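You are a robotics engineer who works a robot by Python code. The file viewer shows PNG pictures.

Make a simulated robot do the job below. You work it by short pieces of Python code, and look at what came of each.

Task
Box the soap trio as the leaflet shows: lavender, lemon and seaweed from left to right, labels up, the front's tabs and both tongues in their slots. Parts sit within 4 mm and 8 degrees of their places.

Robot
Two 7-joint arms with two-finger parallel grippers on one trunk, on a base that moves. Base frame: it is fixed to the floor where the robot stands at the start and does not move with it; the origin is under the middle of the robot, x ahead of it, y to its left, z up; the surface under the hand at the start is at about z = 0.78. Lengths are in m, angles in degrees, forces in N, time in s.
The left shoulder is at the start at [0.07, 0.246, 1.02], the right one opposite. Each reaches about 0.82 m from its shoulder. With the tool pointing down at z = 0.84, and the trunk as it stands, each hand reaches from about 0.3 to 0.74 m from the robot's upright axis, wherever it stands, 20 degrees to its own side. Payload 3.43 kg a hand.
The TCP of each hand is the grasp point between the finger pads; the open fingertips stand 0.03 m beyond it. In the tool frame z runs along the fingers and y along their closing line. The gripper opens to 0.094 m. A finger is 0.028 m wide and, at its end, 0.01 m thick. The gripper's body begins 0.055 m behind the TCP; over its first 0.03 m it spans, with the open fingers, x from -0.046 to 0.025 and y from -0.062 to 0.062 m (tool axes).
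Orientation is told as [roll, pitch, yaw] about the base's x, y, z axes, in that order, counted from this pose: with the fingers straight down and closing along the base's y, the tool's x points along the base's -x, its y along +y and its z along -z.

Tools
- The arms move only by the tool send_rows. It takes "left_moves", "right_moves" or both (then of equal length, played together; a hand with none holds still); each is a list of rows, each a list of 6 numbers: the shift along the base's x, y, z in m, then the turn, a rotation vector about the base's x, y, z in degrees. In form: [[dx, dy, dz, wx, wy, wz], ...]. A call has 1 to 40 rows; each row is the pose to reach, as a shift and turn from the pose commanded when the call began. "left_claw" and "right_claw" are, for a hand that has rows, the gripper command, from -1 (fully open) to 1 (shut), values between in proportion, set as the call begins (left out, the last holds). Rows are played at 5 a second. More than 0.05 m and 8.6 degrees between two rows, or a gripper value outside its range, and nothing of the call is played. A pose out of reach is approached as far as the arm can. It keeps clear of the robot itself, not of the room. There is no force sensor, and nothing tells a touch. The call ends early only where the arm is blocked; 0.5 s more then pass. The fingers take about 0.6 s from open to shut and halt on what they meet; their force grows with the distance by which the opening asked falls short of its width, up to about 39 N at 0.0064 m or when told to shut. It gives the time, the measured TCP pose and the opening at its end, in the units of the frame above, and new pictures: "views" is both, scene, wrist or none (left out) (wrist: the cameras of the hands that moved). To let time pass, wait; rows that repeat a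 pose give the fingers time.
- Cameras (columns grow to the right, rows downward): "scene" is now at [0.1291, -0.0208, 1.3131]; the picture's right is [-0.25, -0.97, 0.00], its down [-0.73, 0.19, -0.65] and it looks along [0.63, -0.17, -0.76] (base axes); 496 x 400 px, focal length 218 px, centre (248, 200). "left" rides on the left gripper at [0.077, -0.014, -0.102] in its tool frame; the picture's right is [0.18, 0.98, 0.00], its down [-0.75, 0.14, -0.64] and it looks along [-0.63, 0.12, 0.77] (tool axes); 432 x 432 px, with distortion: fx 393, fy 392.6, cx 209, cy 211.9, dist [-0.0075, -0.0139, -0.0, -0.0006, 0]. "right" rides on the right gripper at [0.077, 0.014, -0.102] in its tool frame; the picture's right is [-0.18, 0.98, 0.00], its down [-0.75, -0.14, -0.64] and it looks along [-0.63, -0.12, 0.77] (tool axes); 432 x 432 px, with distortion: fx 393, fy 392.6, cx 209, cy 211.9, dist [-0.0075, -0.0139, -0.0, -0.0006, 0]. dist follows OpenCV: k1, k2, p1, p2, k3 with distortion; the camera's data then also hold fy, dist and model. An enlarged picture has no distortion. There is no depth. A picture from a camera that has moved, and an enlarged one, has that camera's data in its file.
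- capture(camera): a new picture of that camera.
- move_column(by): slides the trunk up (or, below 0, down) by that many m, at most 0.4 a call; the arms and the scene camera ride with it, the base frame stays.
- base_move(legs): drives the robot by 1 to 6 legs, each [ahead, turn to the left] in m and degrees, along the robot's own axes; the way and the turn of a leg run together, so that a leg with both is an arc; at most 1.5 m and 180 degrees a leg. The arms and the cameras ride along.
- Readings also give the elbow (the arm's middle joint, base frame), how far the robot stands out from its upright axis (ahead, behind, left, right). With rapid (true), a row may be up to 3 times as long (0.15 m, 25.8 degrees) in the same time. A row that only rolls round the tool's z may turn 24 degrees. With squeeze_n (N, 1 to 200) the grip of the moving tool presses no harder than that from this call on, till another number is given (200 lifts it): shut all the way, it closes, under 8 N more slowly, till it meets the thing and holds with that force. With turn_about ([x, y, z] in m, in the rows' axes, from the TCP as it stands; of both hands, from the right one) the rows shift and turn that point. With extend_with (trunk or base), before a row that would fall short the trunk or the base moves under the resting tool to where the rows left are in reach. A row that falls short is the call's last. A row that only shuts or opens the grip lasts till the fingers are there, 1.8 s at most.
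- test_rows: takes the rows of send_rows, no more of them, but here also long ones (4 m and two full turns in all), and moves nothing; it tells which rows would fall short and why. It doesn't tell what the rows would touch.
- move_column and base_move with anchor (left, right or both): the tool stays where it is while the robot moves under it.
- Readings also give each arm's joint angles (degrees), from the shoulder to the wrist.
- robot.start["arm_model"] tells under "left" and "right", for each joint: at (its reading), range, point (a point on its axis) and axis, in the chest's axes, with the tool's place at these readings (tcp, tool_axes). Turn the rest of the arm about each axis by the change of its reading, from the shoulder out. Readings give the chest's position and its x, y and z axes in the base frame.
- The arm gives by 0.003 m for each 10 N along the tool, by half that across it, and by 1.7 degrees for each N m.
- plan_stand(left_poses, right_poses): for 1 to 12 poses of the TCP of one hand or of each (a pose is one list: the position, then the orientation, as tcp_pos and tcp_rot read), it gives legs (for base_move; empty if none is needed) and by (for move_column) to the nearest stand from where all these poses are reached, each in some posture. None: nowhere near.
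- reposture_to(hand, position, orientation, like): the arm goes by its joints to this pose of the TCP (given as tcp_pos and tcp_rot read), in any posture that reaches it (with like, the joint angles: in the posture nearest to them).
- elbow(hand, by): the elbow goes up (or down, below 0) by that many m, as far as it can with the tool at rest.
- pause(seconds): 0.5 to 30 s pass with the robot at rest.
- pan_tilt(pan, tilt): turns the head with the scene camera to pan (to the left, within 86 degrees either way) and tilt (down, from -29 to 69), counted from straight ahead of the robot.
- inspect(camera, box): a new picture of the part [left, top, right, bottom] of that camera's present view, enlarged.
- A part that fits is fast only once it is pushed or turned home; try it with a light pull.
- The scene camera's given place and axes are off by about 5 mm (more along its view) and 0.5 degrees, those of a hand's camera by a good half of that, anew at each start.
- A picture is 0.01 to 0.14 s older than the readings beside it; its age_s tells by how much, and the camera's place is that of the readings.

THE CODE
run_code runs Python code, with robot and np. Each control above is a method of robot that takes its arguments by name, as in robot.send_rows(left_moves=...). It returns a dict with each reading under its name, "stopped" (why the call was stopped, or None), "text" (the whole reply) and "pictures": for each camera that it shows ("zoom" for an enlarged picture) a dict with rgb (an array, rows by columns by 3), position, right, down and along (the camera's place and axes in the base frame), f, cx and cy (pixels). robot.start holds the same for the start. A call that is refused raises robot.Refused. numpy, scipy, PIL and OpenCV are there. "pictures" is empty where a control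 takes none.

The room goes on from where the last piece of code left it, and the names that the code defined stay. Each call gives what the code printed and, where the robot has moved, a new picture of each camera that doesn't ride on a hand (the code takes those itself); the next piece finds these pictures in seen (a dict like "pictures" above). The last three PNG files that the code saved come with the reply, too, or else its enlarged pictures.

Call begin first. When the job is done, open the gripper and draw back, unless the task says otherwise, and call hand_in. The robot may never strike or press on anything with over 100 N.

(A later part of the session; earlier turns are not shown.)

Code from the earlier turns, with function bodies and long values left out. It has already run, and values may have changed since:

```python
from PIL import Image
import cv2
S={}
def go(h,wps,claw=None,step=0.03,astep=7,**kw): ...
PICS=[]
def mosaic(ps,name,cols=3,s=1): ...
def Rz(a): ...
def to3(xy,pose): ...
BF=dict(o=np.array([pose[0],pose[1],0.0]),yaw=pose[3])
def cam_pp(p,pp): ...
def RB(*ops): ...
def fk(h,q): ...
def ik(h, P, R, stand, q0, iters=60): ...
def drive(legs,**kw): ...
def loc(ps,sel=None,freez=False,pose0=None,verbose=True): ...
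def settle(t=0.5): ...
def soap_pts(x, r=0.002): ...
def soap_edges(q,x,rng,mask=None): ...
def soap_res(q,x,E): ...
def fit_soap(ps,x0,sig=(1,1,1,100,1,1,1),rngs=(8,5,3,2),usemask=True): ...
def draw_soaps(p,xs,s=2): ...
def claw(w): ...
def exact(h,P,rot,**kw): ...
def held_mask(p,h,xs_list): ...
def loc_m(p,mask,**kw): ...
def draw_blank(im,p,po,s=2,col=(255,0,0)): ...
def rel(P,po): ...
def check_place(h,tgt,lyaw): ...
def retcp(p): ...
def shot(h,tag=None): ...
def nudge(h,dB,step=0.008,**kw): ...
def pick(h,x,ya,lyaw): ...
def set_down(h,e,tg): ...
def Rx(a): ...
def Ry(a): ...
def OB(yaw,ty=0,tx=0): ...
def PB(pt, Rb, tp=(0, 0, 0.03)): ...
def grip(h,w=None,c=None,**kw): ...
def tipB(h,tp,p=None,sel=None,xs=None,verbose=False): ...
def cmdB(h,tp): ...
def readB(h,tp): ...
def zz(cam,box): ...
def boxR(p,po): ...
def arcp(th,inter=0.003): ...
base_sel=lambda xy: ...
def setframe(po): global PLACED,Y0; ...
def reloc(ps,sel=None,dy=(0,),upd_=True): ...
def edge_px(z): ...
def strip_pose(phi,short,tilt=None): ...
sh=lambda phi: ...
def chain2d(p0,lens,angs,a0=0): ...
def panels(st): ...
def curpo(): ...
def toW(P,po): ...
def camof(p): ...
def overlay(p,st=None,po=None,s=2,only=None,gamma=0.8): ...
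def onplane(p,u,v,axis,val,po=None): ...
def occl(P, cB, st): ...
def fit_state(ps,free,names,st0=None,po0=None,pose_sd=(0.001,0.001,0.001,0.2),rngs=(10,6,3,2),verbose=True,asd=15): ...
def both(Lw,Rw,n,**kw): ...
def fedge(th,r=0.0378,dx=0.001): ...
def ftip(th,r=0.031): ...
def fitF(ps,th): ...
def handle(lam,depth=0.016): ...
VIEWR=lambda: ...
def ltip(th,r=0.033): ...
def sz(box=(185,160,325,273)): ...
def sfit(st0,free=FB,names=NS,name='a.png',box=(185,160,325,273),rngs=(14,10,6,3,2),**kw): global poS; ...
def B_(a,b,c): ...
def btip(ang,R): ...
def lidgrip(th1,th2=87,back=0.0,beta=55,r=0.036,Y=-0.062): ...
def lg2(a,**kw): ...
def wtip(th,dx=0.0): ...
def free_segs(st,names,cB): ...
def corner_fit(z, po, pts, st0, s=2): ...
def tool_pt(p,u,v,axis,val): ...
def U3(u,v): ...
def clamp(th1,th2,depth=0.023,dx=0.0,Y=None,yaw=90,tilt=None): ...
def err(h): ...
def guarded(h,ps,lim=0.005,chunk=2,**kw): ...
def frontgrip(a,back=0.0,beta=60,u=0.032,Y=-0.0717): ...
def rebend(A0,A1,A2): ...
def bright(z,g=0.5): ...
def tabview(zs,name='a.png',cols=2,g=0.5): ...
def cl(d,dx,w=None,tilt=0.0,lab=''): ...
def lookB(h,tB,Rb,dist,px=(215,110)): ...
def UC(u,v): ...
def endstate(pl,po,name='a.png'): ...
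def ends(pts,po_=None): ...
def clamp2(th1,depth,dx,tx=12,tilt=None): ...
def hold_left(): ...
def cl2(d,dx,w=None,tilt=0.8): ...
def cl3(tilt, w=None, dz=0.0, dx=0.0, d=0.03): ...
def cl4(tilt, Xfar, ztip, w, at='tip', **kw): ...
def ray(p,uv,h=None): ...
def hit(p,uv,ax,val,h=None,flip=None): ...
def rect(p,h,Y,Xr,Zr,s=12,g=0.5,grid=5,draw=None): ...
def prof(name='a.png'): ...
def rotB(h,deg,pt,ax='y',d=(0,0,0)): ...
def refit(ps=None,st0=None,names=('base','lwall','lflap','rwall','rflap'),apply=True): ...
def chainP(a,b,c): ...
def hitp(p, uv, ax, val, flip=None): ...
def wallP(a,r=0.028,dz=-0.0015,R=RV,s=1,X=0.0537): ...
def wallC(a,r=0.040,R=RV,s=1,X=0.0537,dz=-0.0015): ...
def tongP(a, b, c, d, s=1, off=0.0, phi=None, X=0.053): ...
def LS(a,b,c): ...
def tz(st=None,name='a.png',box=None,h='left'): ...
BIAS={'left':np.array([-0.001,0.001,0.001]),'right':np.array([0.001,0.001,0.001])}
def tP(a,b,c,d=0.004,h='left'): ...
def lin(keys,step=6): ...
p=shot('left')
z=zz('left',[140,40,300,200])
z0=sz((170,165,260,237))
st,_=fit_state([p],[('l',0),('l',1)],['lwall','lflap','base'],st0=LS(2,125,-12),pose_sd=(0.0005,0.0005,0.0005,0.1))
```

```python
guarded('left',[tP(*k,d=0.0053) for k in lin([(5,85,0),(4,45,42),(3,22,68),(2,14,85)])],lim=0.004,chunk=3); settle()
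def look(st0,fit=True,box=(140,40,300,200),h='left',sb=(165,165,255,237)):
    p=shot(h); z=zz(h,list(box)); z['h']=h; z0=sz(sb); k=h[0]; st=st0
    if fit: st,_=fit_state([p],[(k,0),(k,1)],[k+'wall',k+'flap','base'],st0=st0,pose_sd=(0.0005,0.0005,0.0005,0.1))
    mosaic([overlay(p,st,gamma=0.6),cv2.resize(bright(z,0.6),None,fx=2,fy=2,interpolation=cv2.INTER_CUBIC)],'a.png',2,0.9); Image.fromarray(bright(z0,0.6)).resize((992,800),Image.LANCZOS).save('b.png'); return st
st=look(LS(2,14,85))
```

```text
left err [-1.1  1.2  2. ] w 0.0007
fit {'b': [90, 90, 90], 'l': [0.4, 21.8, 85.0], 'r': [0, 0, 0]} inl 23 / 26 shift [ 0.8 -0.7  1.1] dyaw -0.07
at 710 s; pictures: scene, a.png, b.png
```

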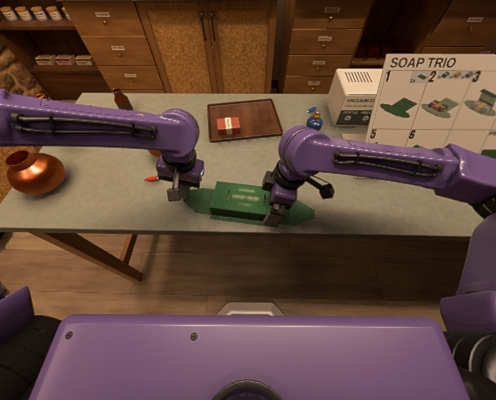

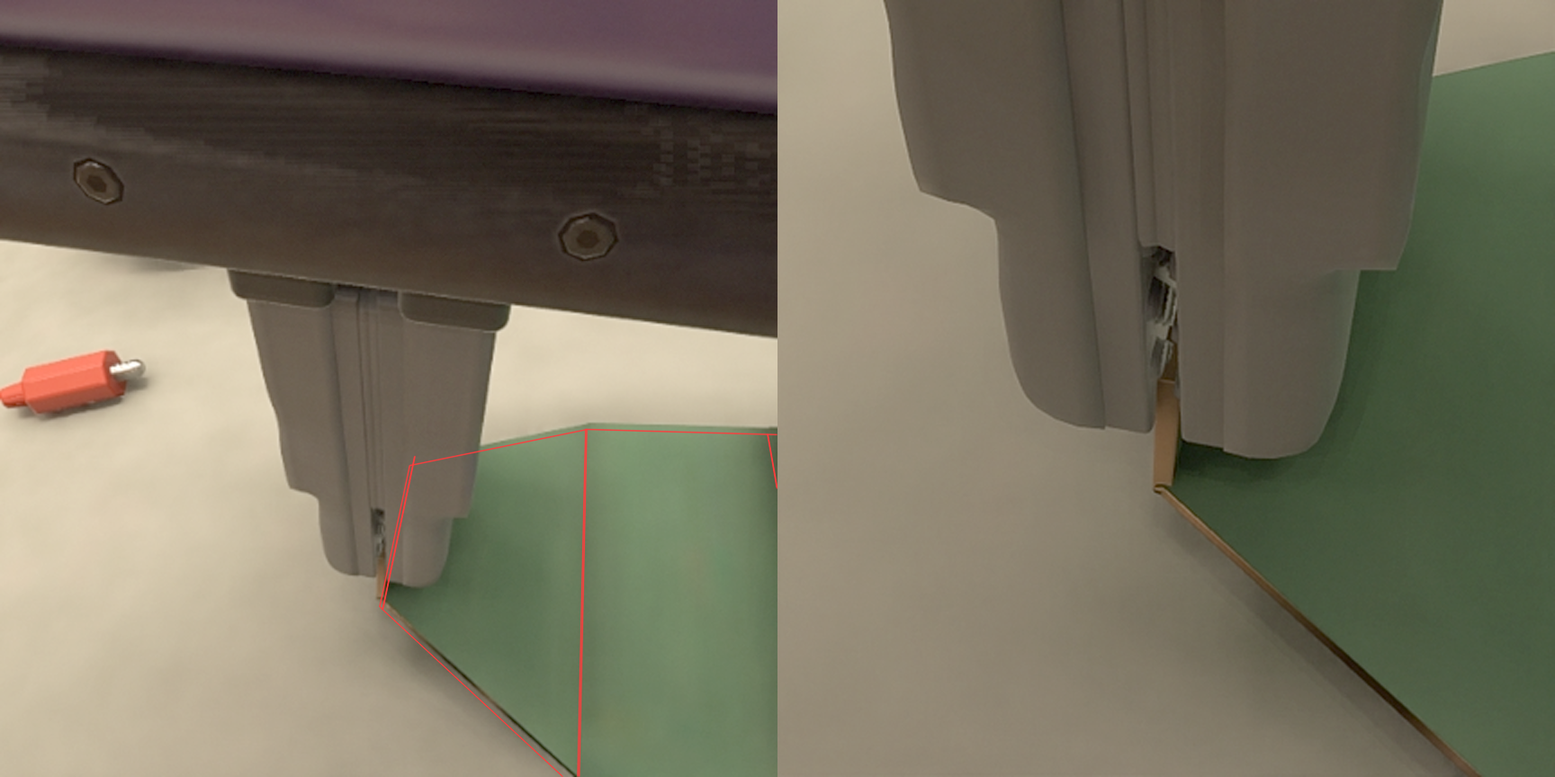

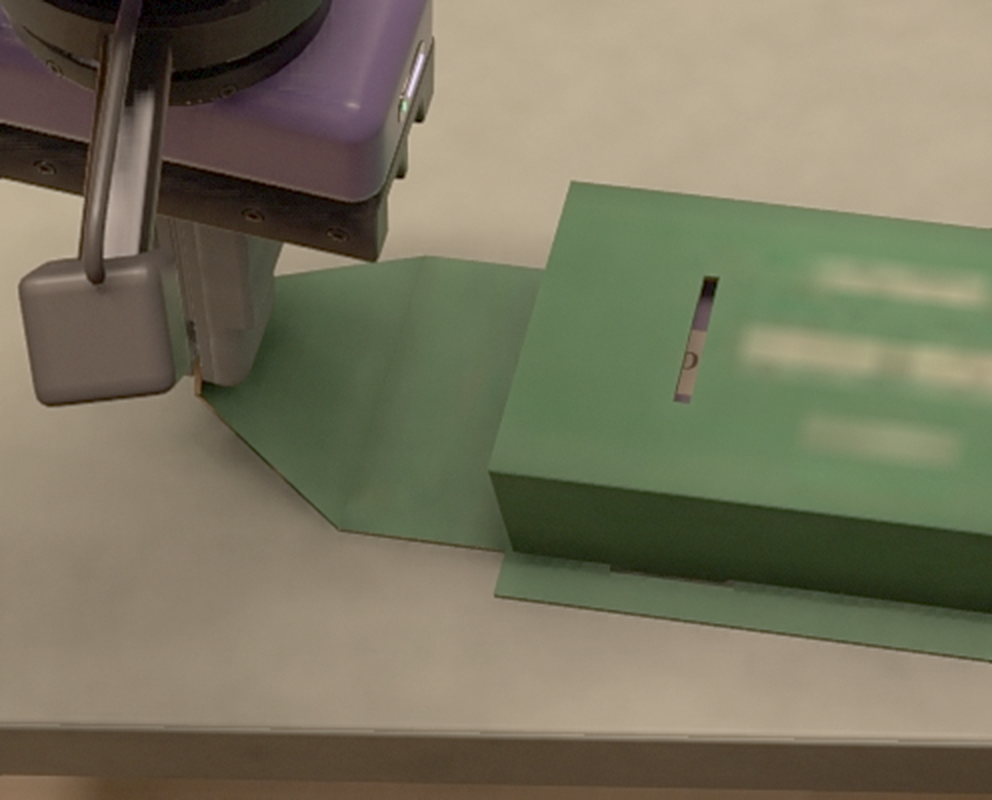

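```python
guarded('left',[tP(*k,d=0.0053) for k in lin([(2,14,85),(0,7,103),(0,2,121)],step=5)],lim=0.005,chunk=2); settle()
st=look(LS(0,6,117),sb=(165,140,305,252)); print(S['left_tcp_rot'])
```

```text
GUARD at 6 [1.1 4.7 2.4]
fit {'b': [90, 90, 90], 'l': [-0.2, 7.5, 117.0], 'r': [0, 0, 0]} inl 34 / 36 shift [2.2 1.5 0.3] dyaw -0.09
[27.2, -0.2, -16.9]
at 714 s; pictures: scene, a.png, b.png
```

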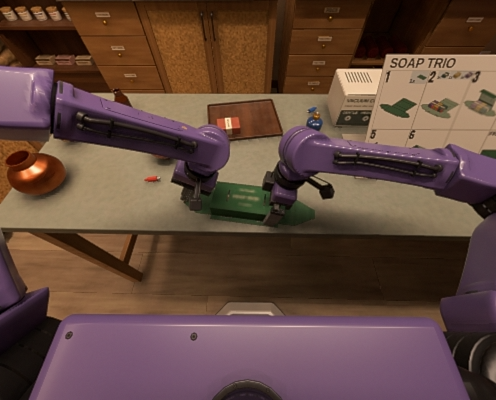

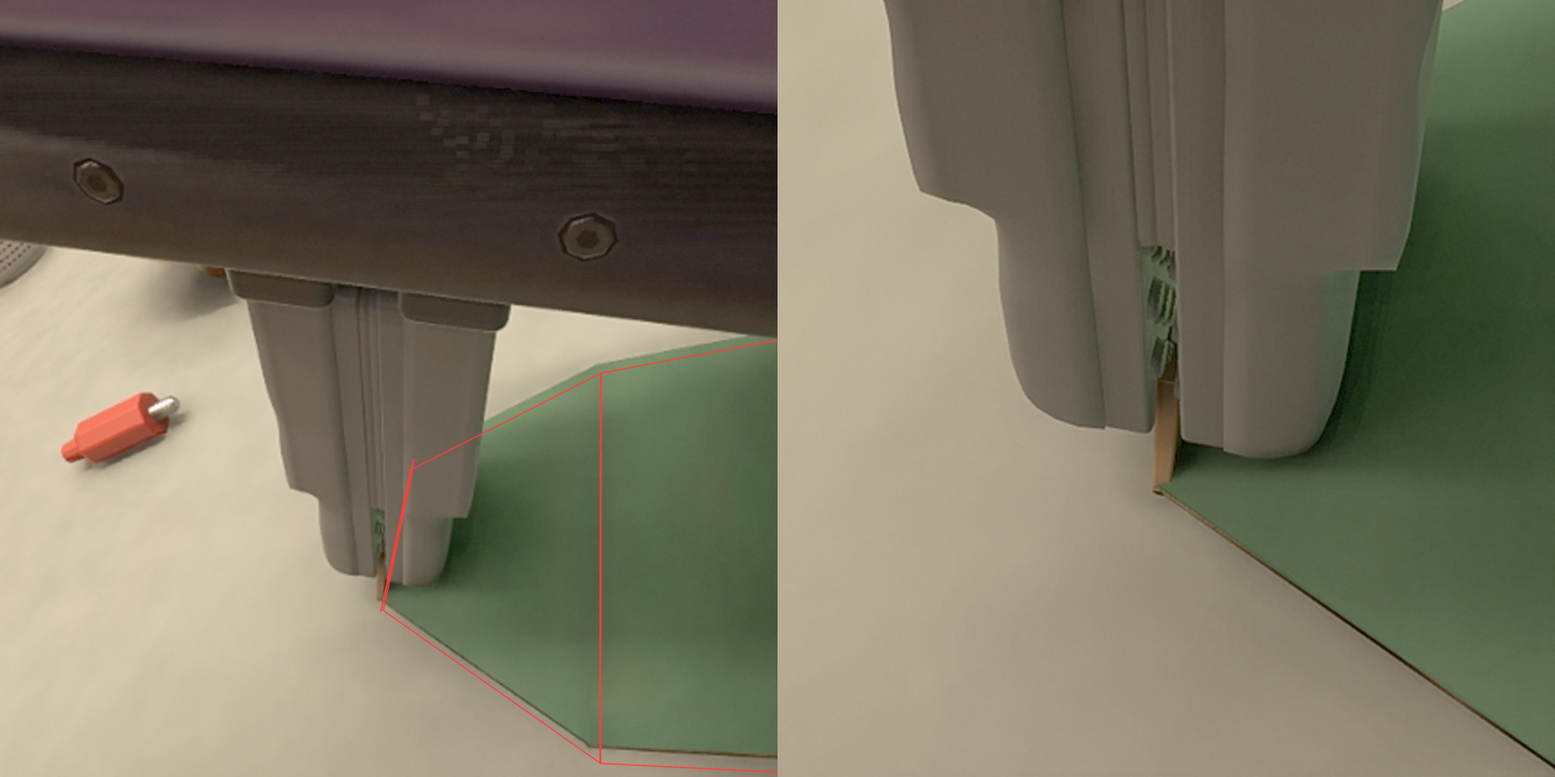

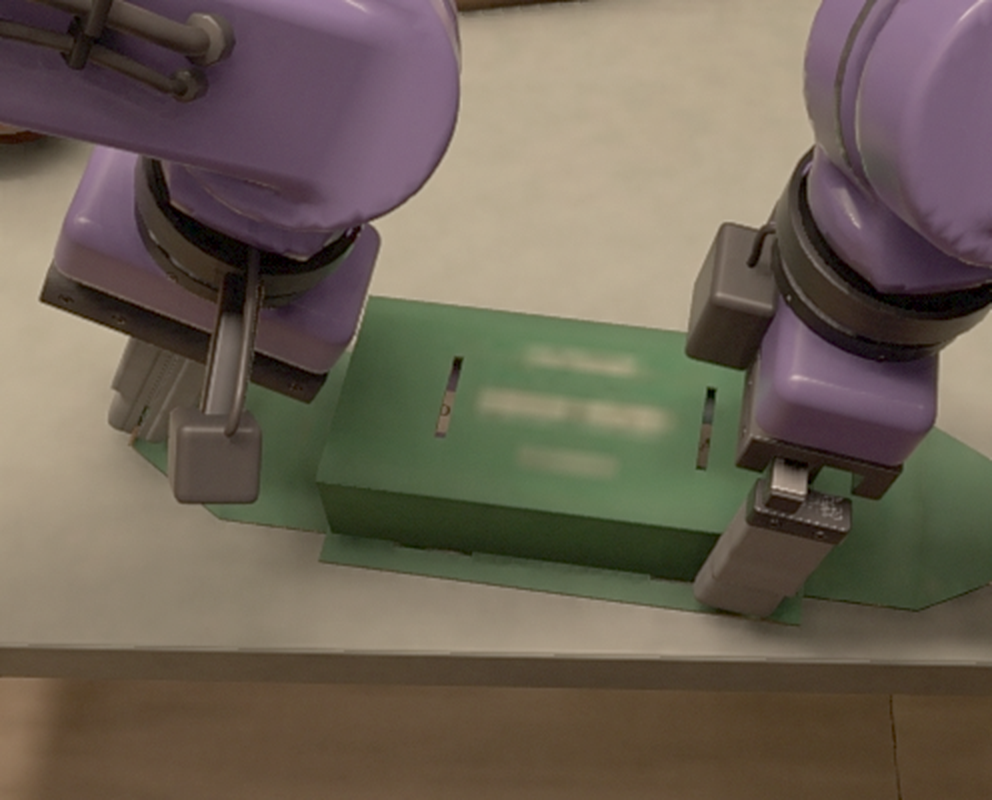

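```python
BIAS['left']=np.array([-0.002,-0.0008,0.001])
guarded('left',[tP(0,3,116,d=0.0053),tP(0,1,119,d=0.0053),tP(0,0,122,d=0.0053)],lim=0.006,chunk=1); settle(); print(np.round(err('left')*1000,1),S['left_tcp_rot'],np.round(readB('left',(0,0,0.031))*1000,1))
st=look(LS(0,3,119),sb=(165,150,265,231))
```

```text
left err [-0.4  0.5  2.7] w 0.0005
[-0.4  0.5  2.7] [31.9, -0.1, -16.8] [ 54.7 170.5   5.4]
fit {'b': [90, 90, 90], 'l': [-1.3, 5.7, 119.0], 'r': [0, 0, 0]} inl 31 / 33 shift [ 3.2  0.6 -0.5] dyaw -0.36
at 717 s; pictures: scene, a.png, b.png
```

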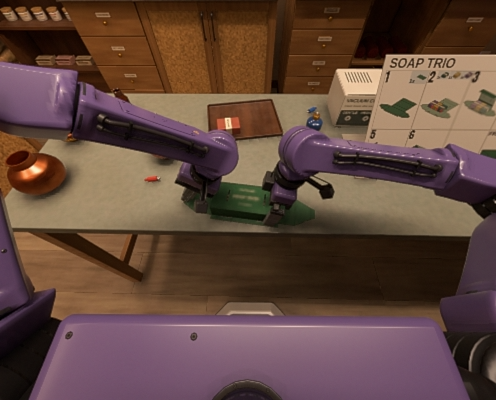

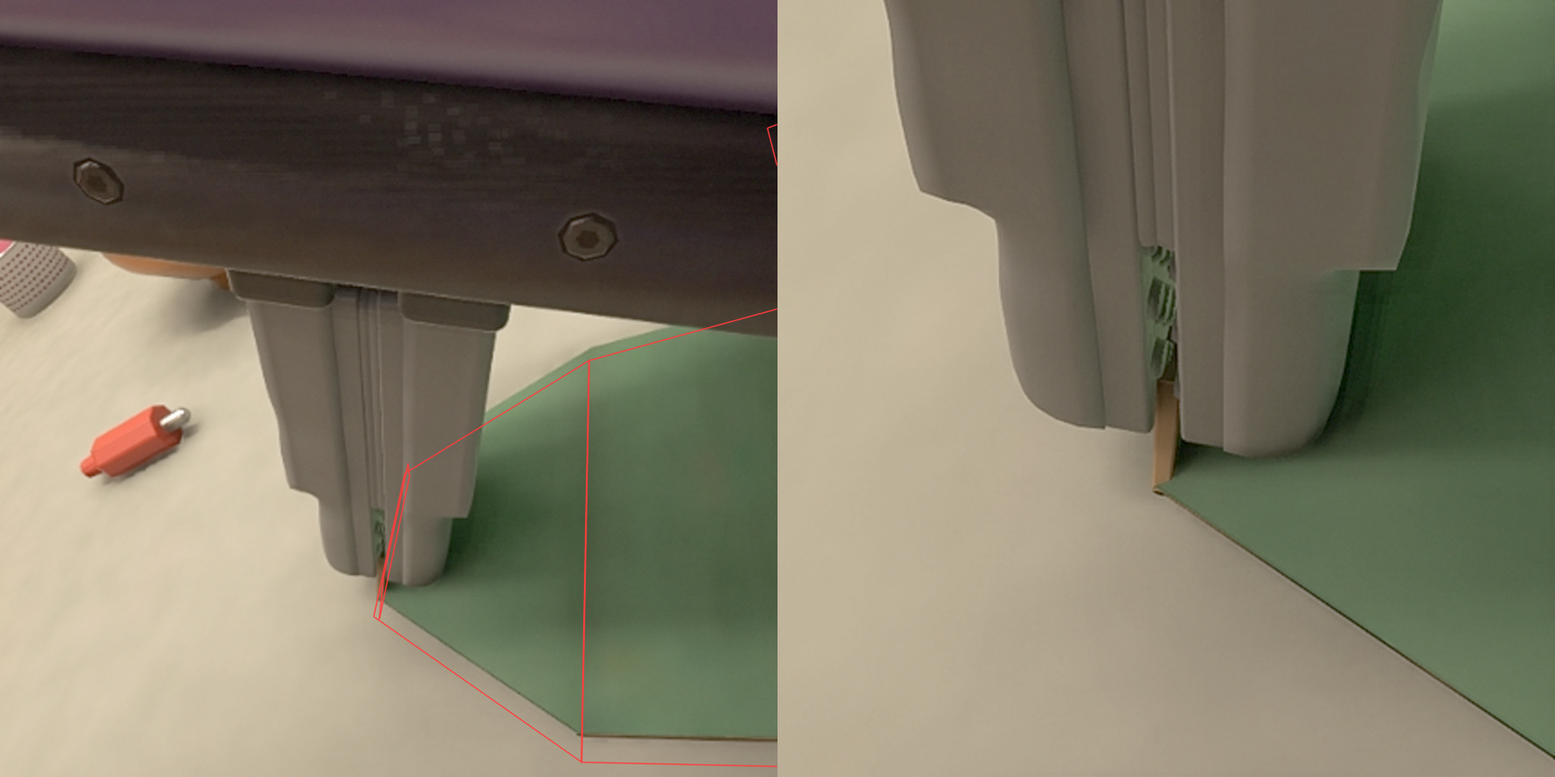

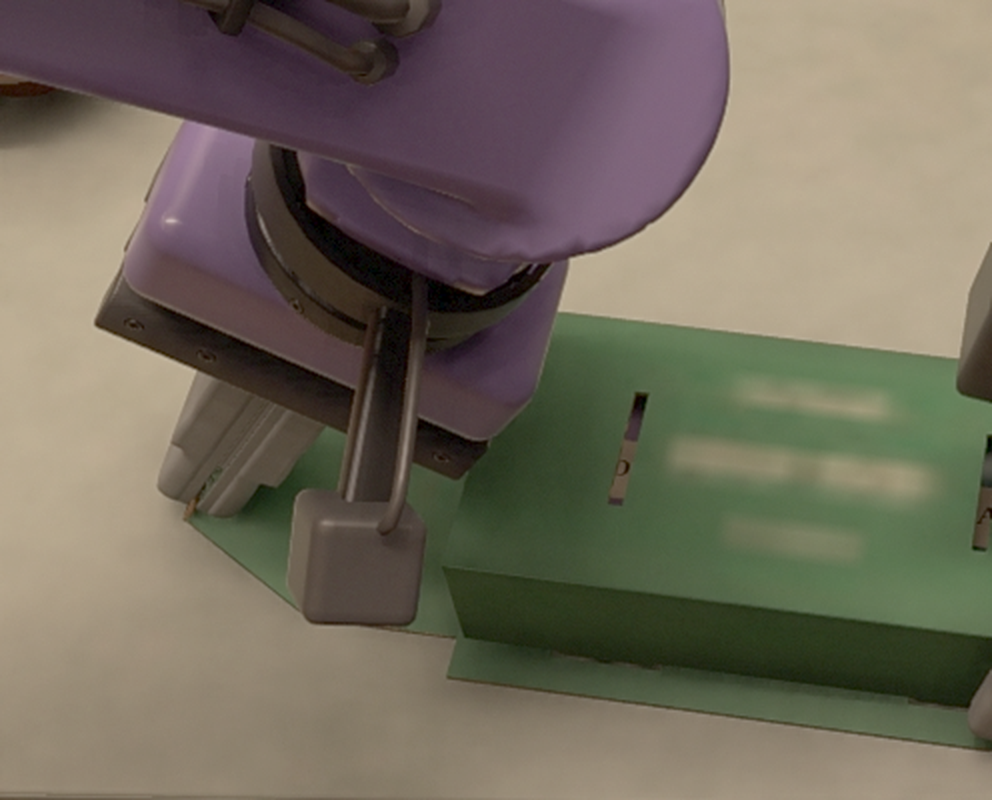

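```python
BIAS['left']=np.array([-0.0005,-0.0008,0.001])
go('left',[tP(0,0,122,d=0.0053)],quiet=True); settle(12)
guarded('left',[tP(*k,d=0.0053) for k in lin([(0,0,122),(1,15,106),(1,33,90)],step=5)],lim=0.006,chunk=3); settle(2.0)
grip('left',w=0.012,quiet=True,squeeze_n=200); 
go('left',[tP(1,33,90,d=0.03)],quiet=True,step=0.012)
VL=PB((0.05,0.15,0.075),OB(0,tx=-5)); go('left',[VL],quiet=True,claw=-1); settle()
p=shot('left'); z=zz('left',[110,20,310,220]); z['h']='left'
st,_=fit_state([p],[('l',0),('l',1)],['lwall','lflap','base'],st0=LS(3,20,88),pose_sd=(0.002,0.002,0.0005,0.5))
mosaic([overlay(p,st,gamma=0.6),cv2.resize(bright(z,0.6),None,fx=2,fy=2,interpolation=cv2.INTER_CUBIC)],'a.png',2,0.9)
z0=sz((165,170,235,226)); Image.fromarray(bright(z0,0.6)).resize((992,800),Image.LANCZOS).save('b.png')
```

```text
left err [-0.9  0.5  0.5] w 0.0005
fit {'b': [90, 90, 90], 'l': [5.8, 23.2, 88.0], 'r': [0, 0, 0]} inl 26 / 26 shift [0.4 0.2 0. ] dyaw -0.04
at 738 s; pictures: scene, a.png, b.png
```

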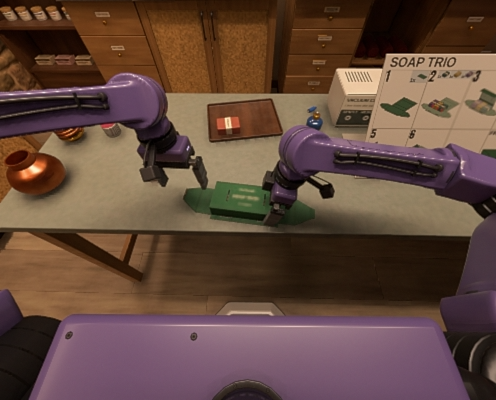

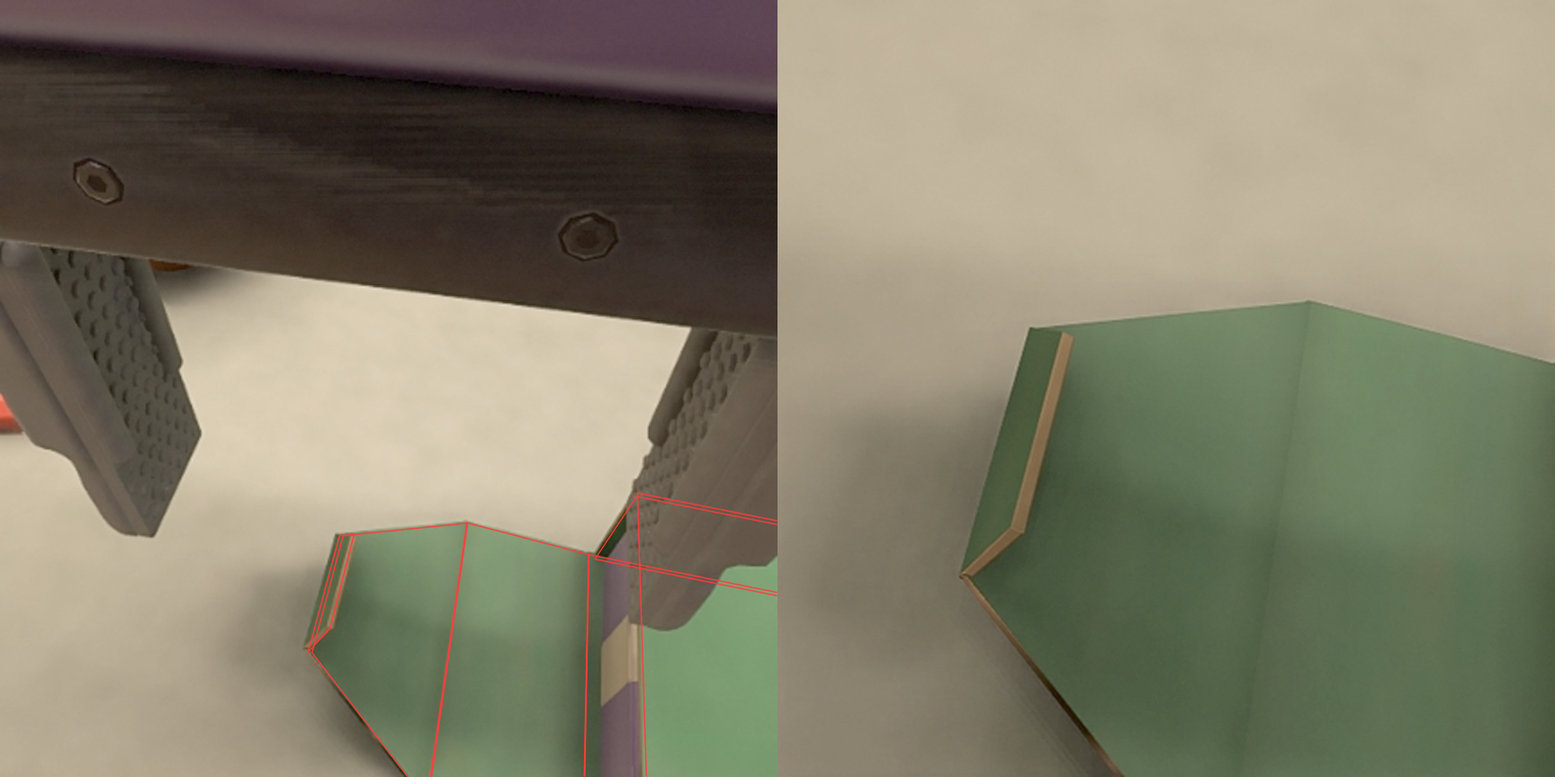

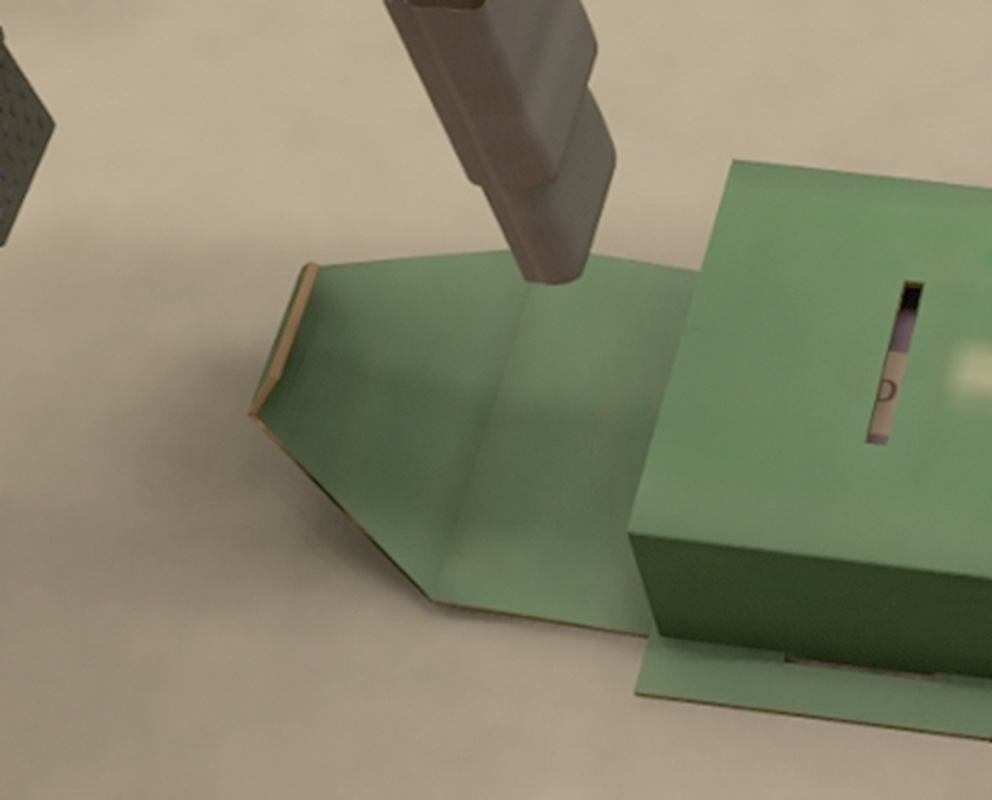

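```python
def tang(z,cn,tn,cf,tf,h='left',s=1.8,x0=777):
    P=[hit(z,(u-x0,v),0,X,h,s) for (u,v),X in ((cn,0.036),(tn,0.0399),(cf,0.070),(tf,0.0661))]; print(P)
    for a,b in ((0,1),(2,3)): d=P[b]-P[a]; print(np.degrees(np.arctan2(d[2],abs(P[b][1])-abs(P[a][1]))),np.hypot(d[1],d[2]))
tang(z,(965,576),(1018,530),(1034,328),(1067,335))
prof('a.png'); z0=sz((205,195,265,243)); Image.fromarray(bright(z0,0.5)).resize((992,800),Image.LANCZOS).save('b.png'); print(S['right_width'],err('right'),S['right_tcp_rot'])
```

```text
[array([ 36. , 167.9,  26.7]), array([ 39.9, 162.6,  34.1]), array([ 70. , 167.9,  25.1]), array([ 66.1, 162.8,  32.6])]
125.6108524386688 9.102197536858895
124.21570213243737 9.06972987469858
0.0877 [0.0021 0.0007 0.0048] [-0.5, -12.2, 73.5]
at 738 s; pictures: a.png, b.png
```

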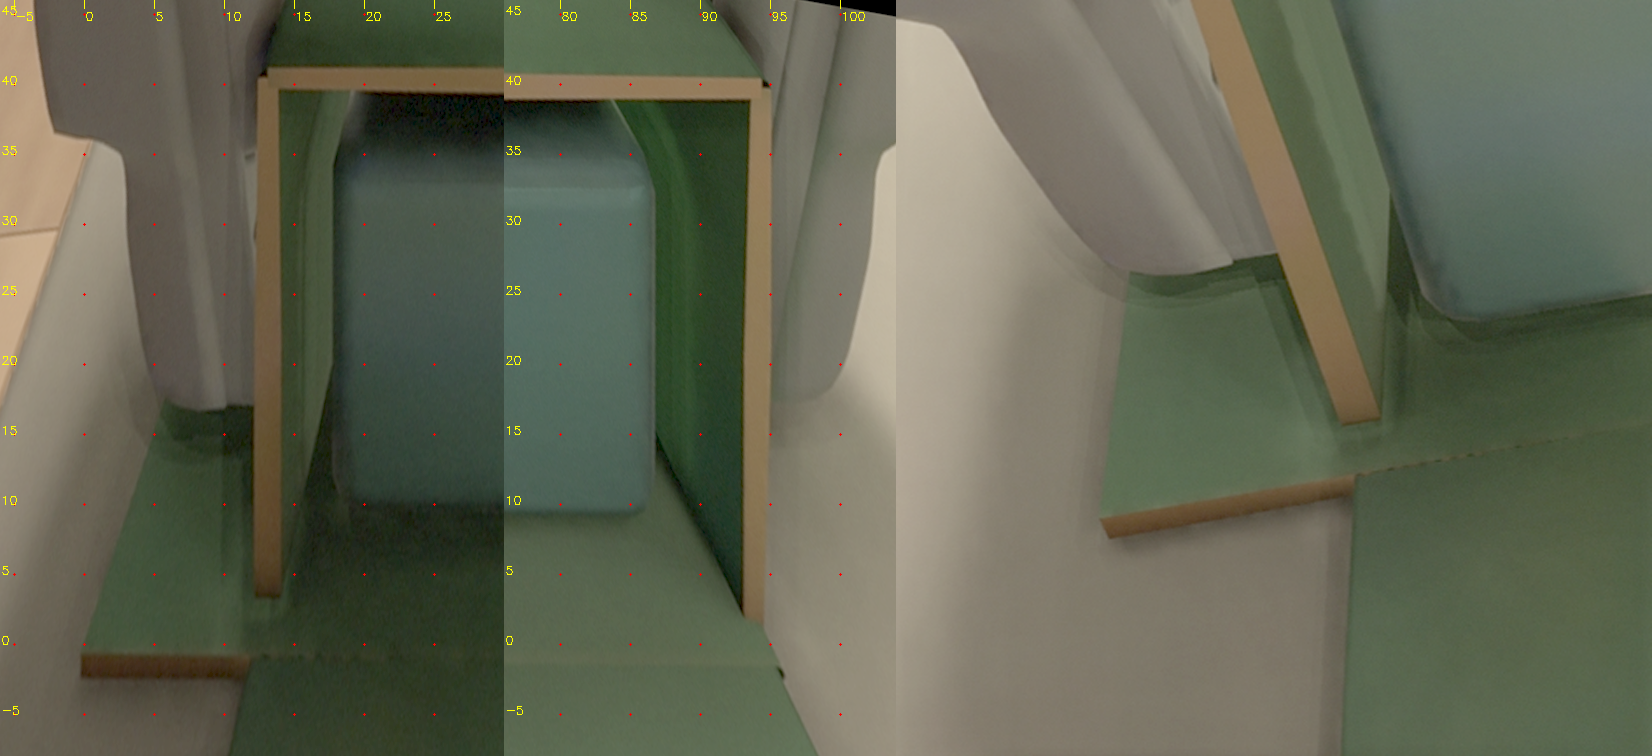

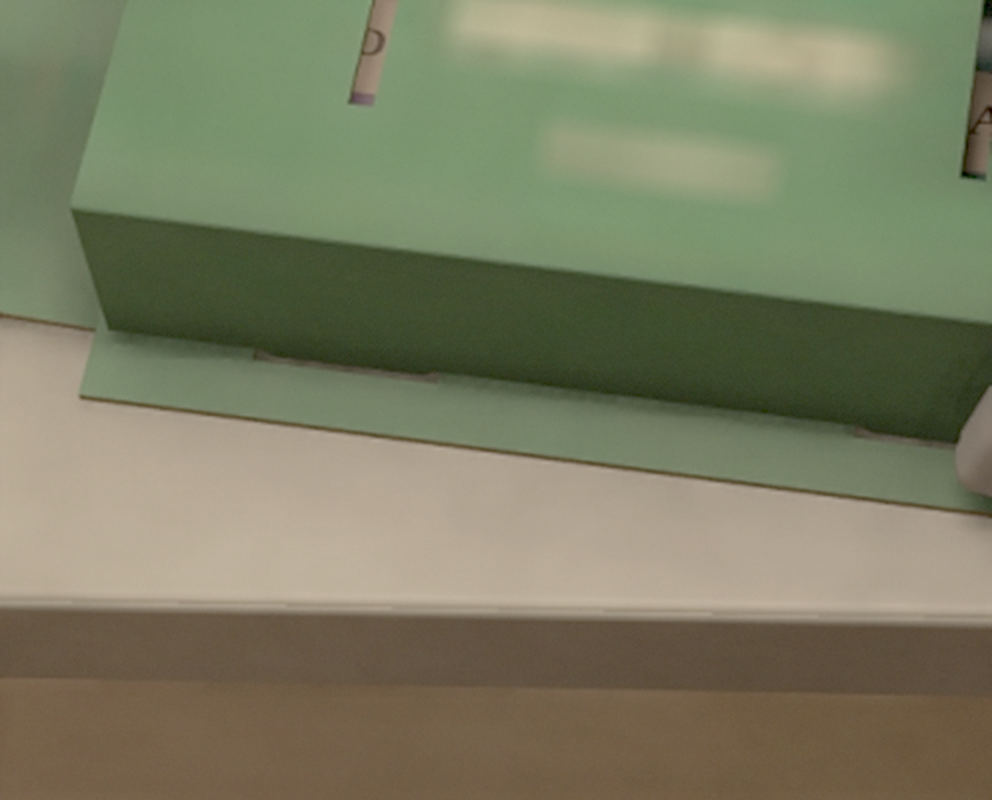

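```python
def pushP(a,b,e=0.006,lean=18,gap=0.0,h='left',X=0.053,w=0.094):
    s=1 if h=='left' else -1; pts,ds=chainP(a,b,0); f=np.radians(max(a+b,90-lean)); 
    q=pts[2]-e*np.array([np.cos(f),np.sin(f)])+(0.001+gap)*np.array([np.sin(f),-np.cos(f)])
    P=PB((X,s*q[0],q[1]),OB(0,tx=-s*lean),(0,s*w/2,0.031)); return (P[0]-Rz(BF['yaw'])@BIAS[h],P[1])
BIAS['left']=np.array([-0.0005,0.0005,0.001])
P=pushP(5.8,23,gap=0.008)
go('left',[(P[0]+[0,0,0.03],P[1])],quiet=True,claw=-1); go('left',[P],quiet=True,step=0.012)
guarded('left',[pushP(5.8,23,gap=0.003),pushP(5.8,23)]+[pushP(*k) for k in lin([(5.8,23),(3,36),(2,55),(2,80)],step=5)],lim=0.005,chunk=3); settle()
st=look(LS(3,78,91),box=(230,30,400,200))
```

```text
left err [-0.1  1.1  0.9] w 0.094
fit {'b': [90, 90, 90], 'l': [20.0, 120.5, 91.0], 'r': [0, 0, 0]} inl 16 / 18 shift [2.  0.5 0.1] dyaw -0.03
at 746 s; pictures: scene, a.png, b.png
```

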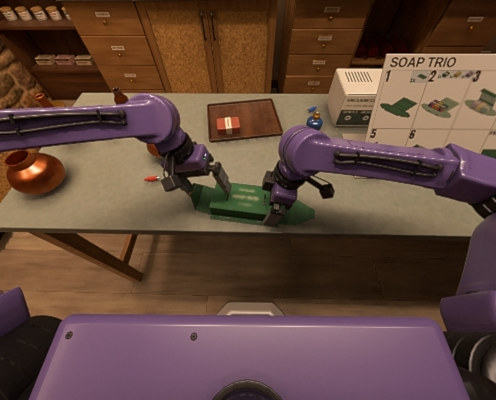

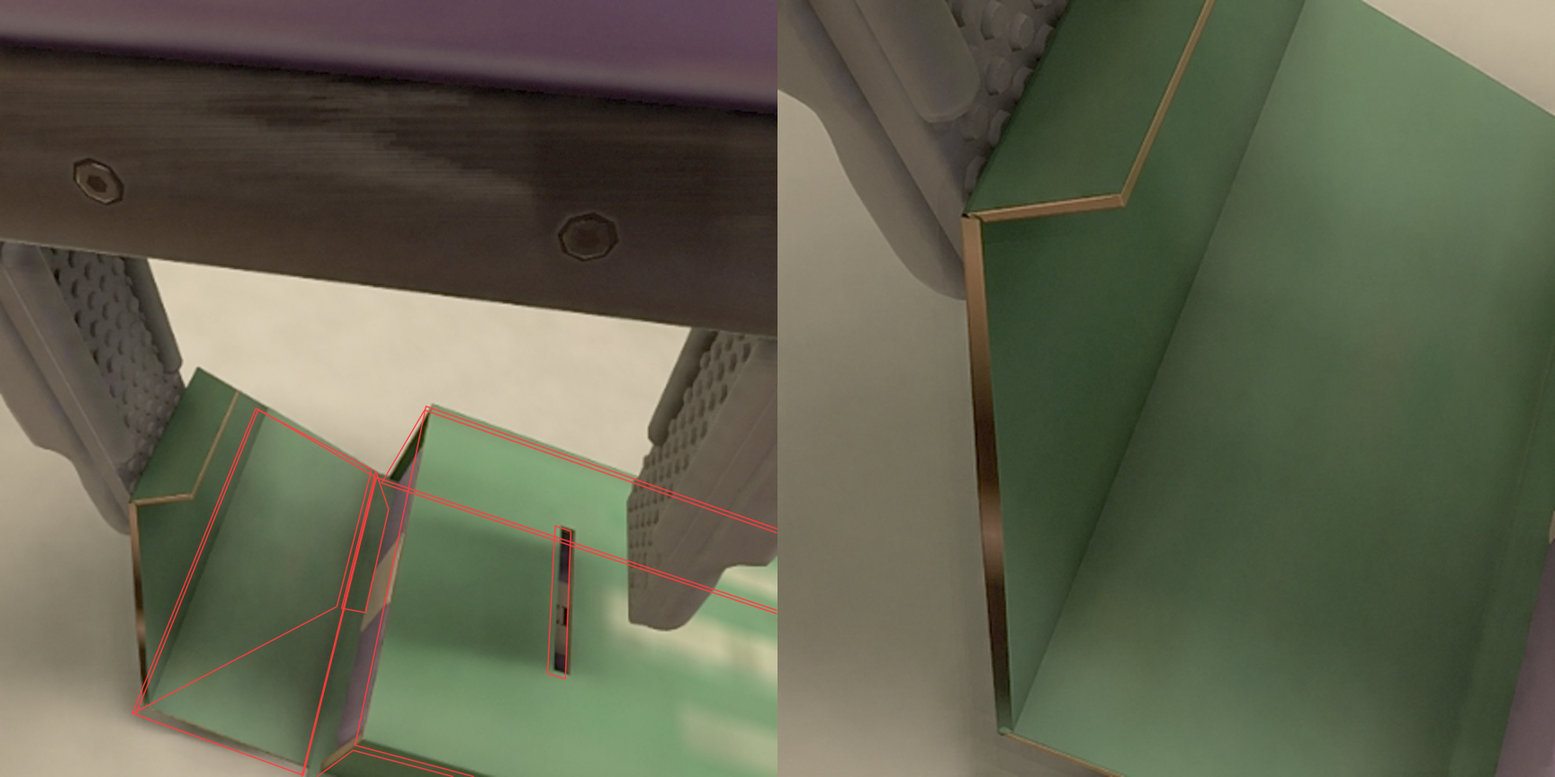

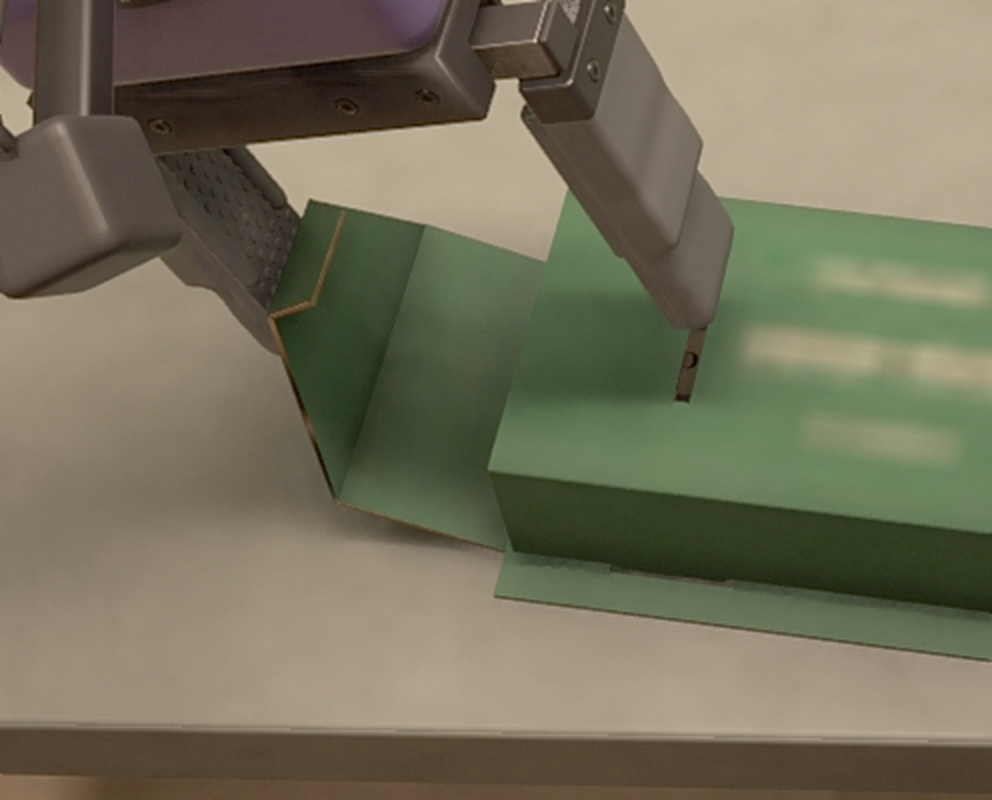

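```python
settle(7)
nudge('left',(0,0.02,0.0),step=0.008,quiet=True); nudge('left',(0,0.0,0.04),step=0.02,quiet=True)
def grooveP(a,b,phi,g=0.009,back=0.0,h='left',X=0.053):
    # corner C seated between the fingertips; tool direction phi; back: stand-off along the tool
    s=1 if h=='left' else -1; pts,ds=chainP(a,b,90); f=a+b; th=np.radians(f-phi)
    K=pts[2]+0.00075*(ds[1]-ds[2])                       # outer corner
    q=K+0.5*(-ds[1]*g*np.sin(th)+ds[2]*g*np.cos(th))+back*np.array([np.cos(np.radians(phi)),np.sin(np.radians(phi))])
    P=PB((X,s*q[0],q[1]),OB(0,tx=s*(phi-90)),(0,0,0.031)); return (P[0]-Rz(BF['yaw'])@BIAS[h],P[1])
go('left',[grooveP(19,43,35,back=0.035)],quiet=True,claw=claw(0.008)); settle()
p=shot('left'); mosaic([overlay(p,LS(19,43,91),gamma=0.6),cv2.resize(bright(p,0.6),None,fx=2,fy=2,interpolation=cv2.INTER_CUBIC)],'a.png',2,0.9)
z0=sz((165,170,235,226)); Image.fromarray(bright(z0,0.6)).resize((992,800),Image.LANCZOS).save('b.png')
```

```text
at 757 s; pictures: scene, a.png, b.png
```

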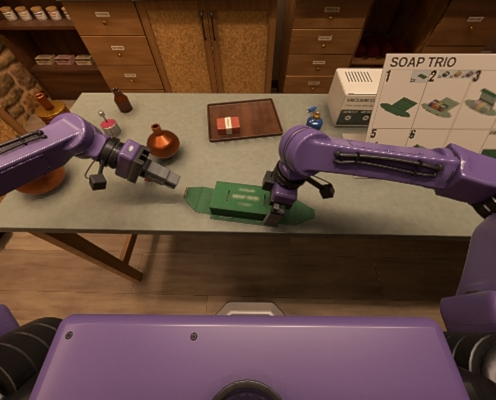

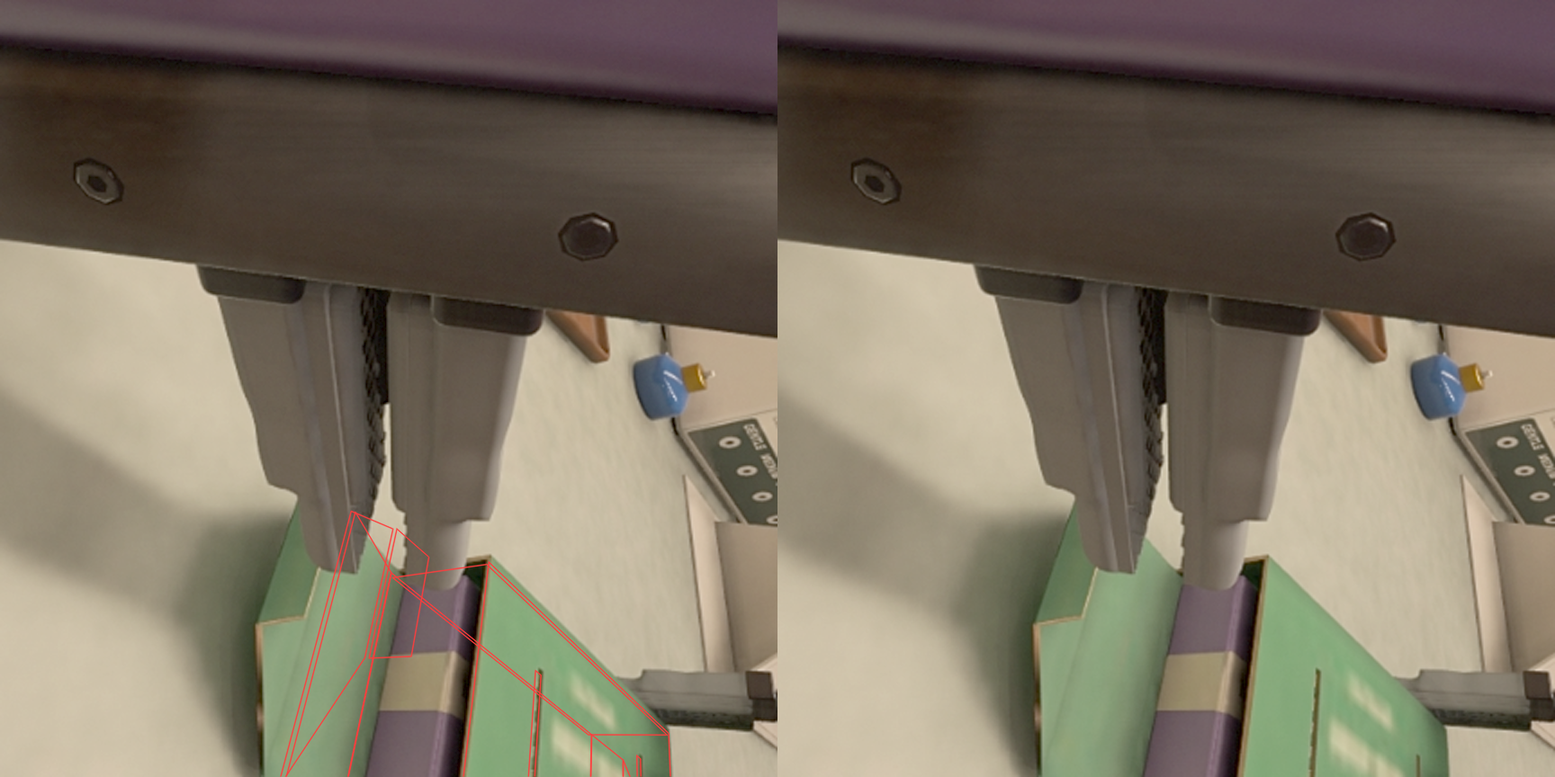

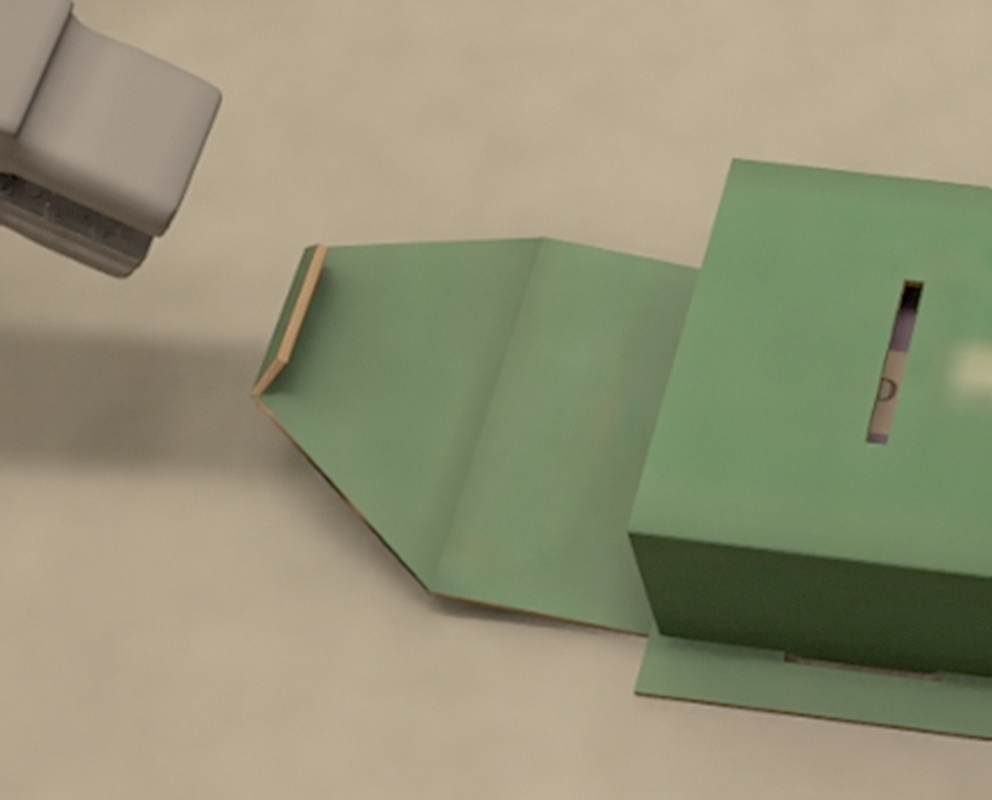

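```python
st,po=fit_state([p],[('l',0),('l',1)],['lwall','lflap','base'],st0=LS(10,24,91),pose_sd=(0.001,0.001,0.0005,0.2))
print(hitp(p,(257,624),0,0.036,1.8),hitp(p,(303,617),0,0.0399,1.8))
def ik2(Y,z):
    dx,dz=Y-89,z+0.75; r=np.hypot(dx,dz); b=2*np.degrees(np.arccos(min(1,r/83))); return round(np.degrees(np.arctan2(dz,dx))-b/2,1),round(b,1)
c=hitp(p,(258,624),0,0.036,1.8); print(ik2(c[1],c[2]))
mosaic([overlay(p,st,gamma=0.6)],'a.png',1,1)
```

```text
fit {'b': [90, 90, 90], 'l': [10.6, 21.4, 91.0], 'r': [0, 0, 0]} inl 10 / 11 shift [2.3 0.3 0.2] dyaw -0.07
[ 36.  170.   34.6] [ 39.9 163.6  41.6]
(np.float64(23.8), np.float64(0.0))
at 757 s; pictures: a.png
```

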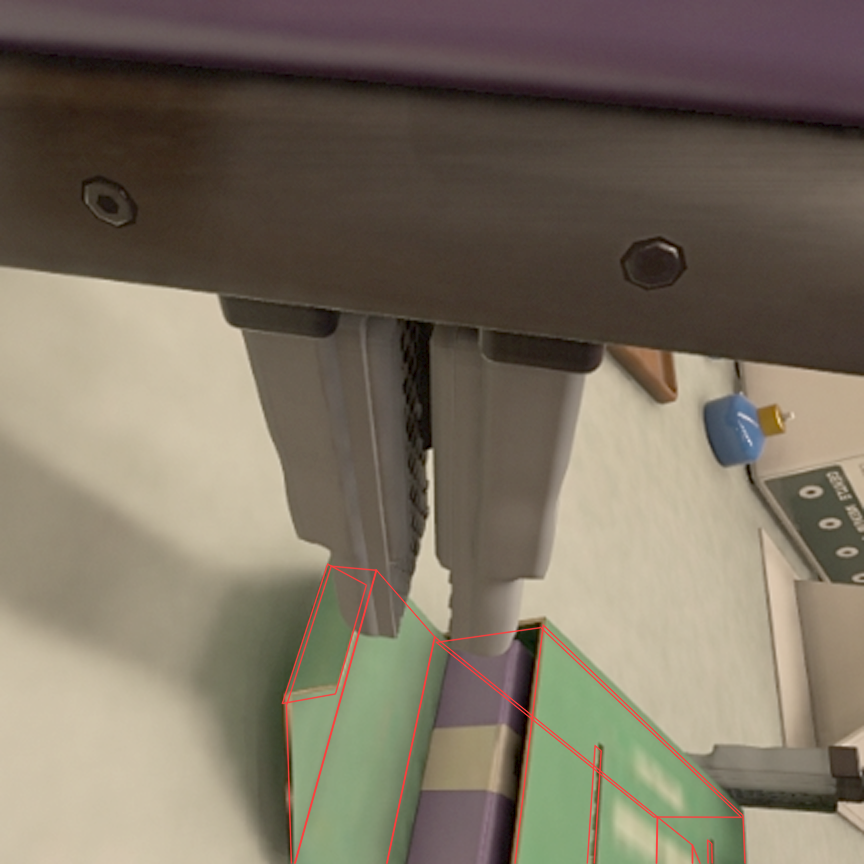

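```python
pp=PICS[-2]; print(pp['tcp'])
st,po=fit_state([pp],[('l',0),('l',1)],['lwall','lflap','base'],st0=LS(26,44,91),pose_sd=(0.001,0.001,0.0005,0.2),asd=8,rngs=(5,3,2))
print(hitp(pp,(146,706),0,0.0135,1.8),hitp(pp,(132,502),0,0.0375,1.8),hitp(pp,(192,496),0,0.0414,1.8))
mosaic([overlay(pp,st,po,gamma=0.6)],'a.png',1,1)
```

```text
[0.4759 0.037  0.8592]
fit {'b': [90, 90, 90], 'l': [20.3, 51.6, 91.0], 'r': [0, 0, 0]} inl 25 / 26 shift [ 2.   0.4 -0.1] dyaw -0.04
[ 13.5 126.1  19.2] [ 37.5 139.5  55.4] [ 41.4 130.   57.1]
at 757 s; pictures: a.png
```

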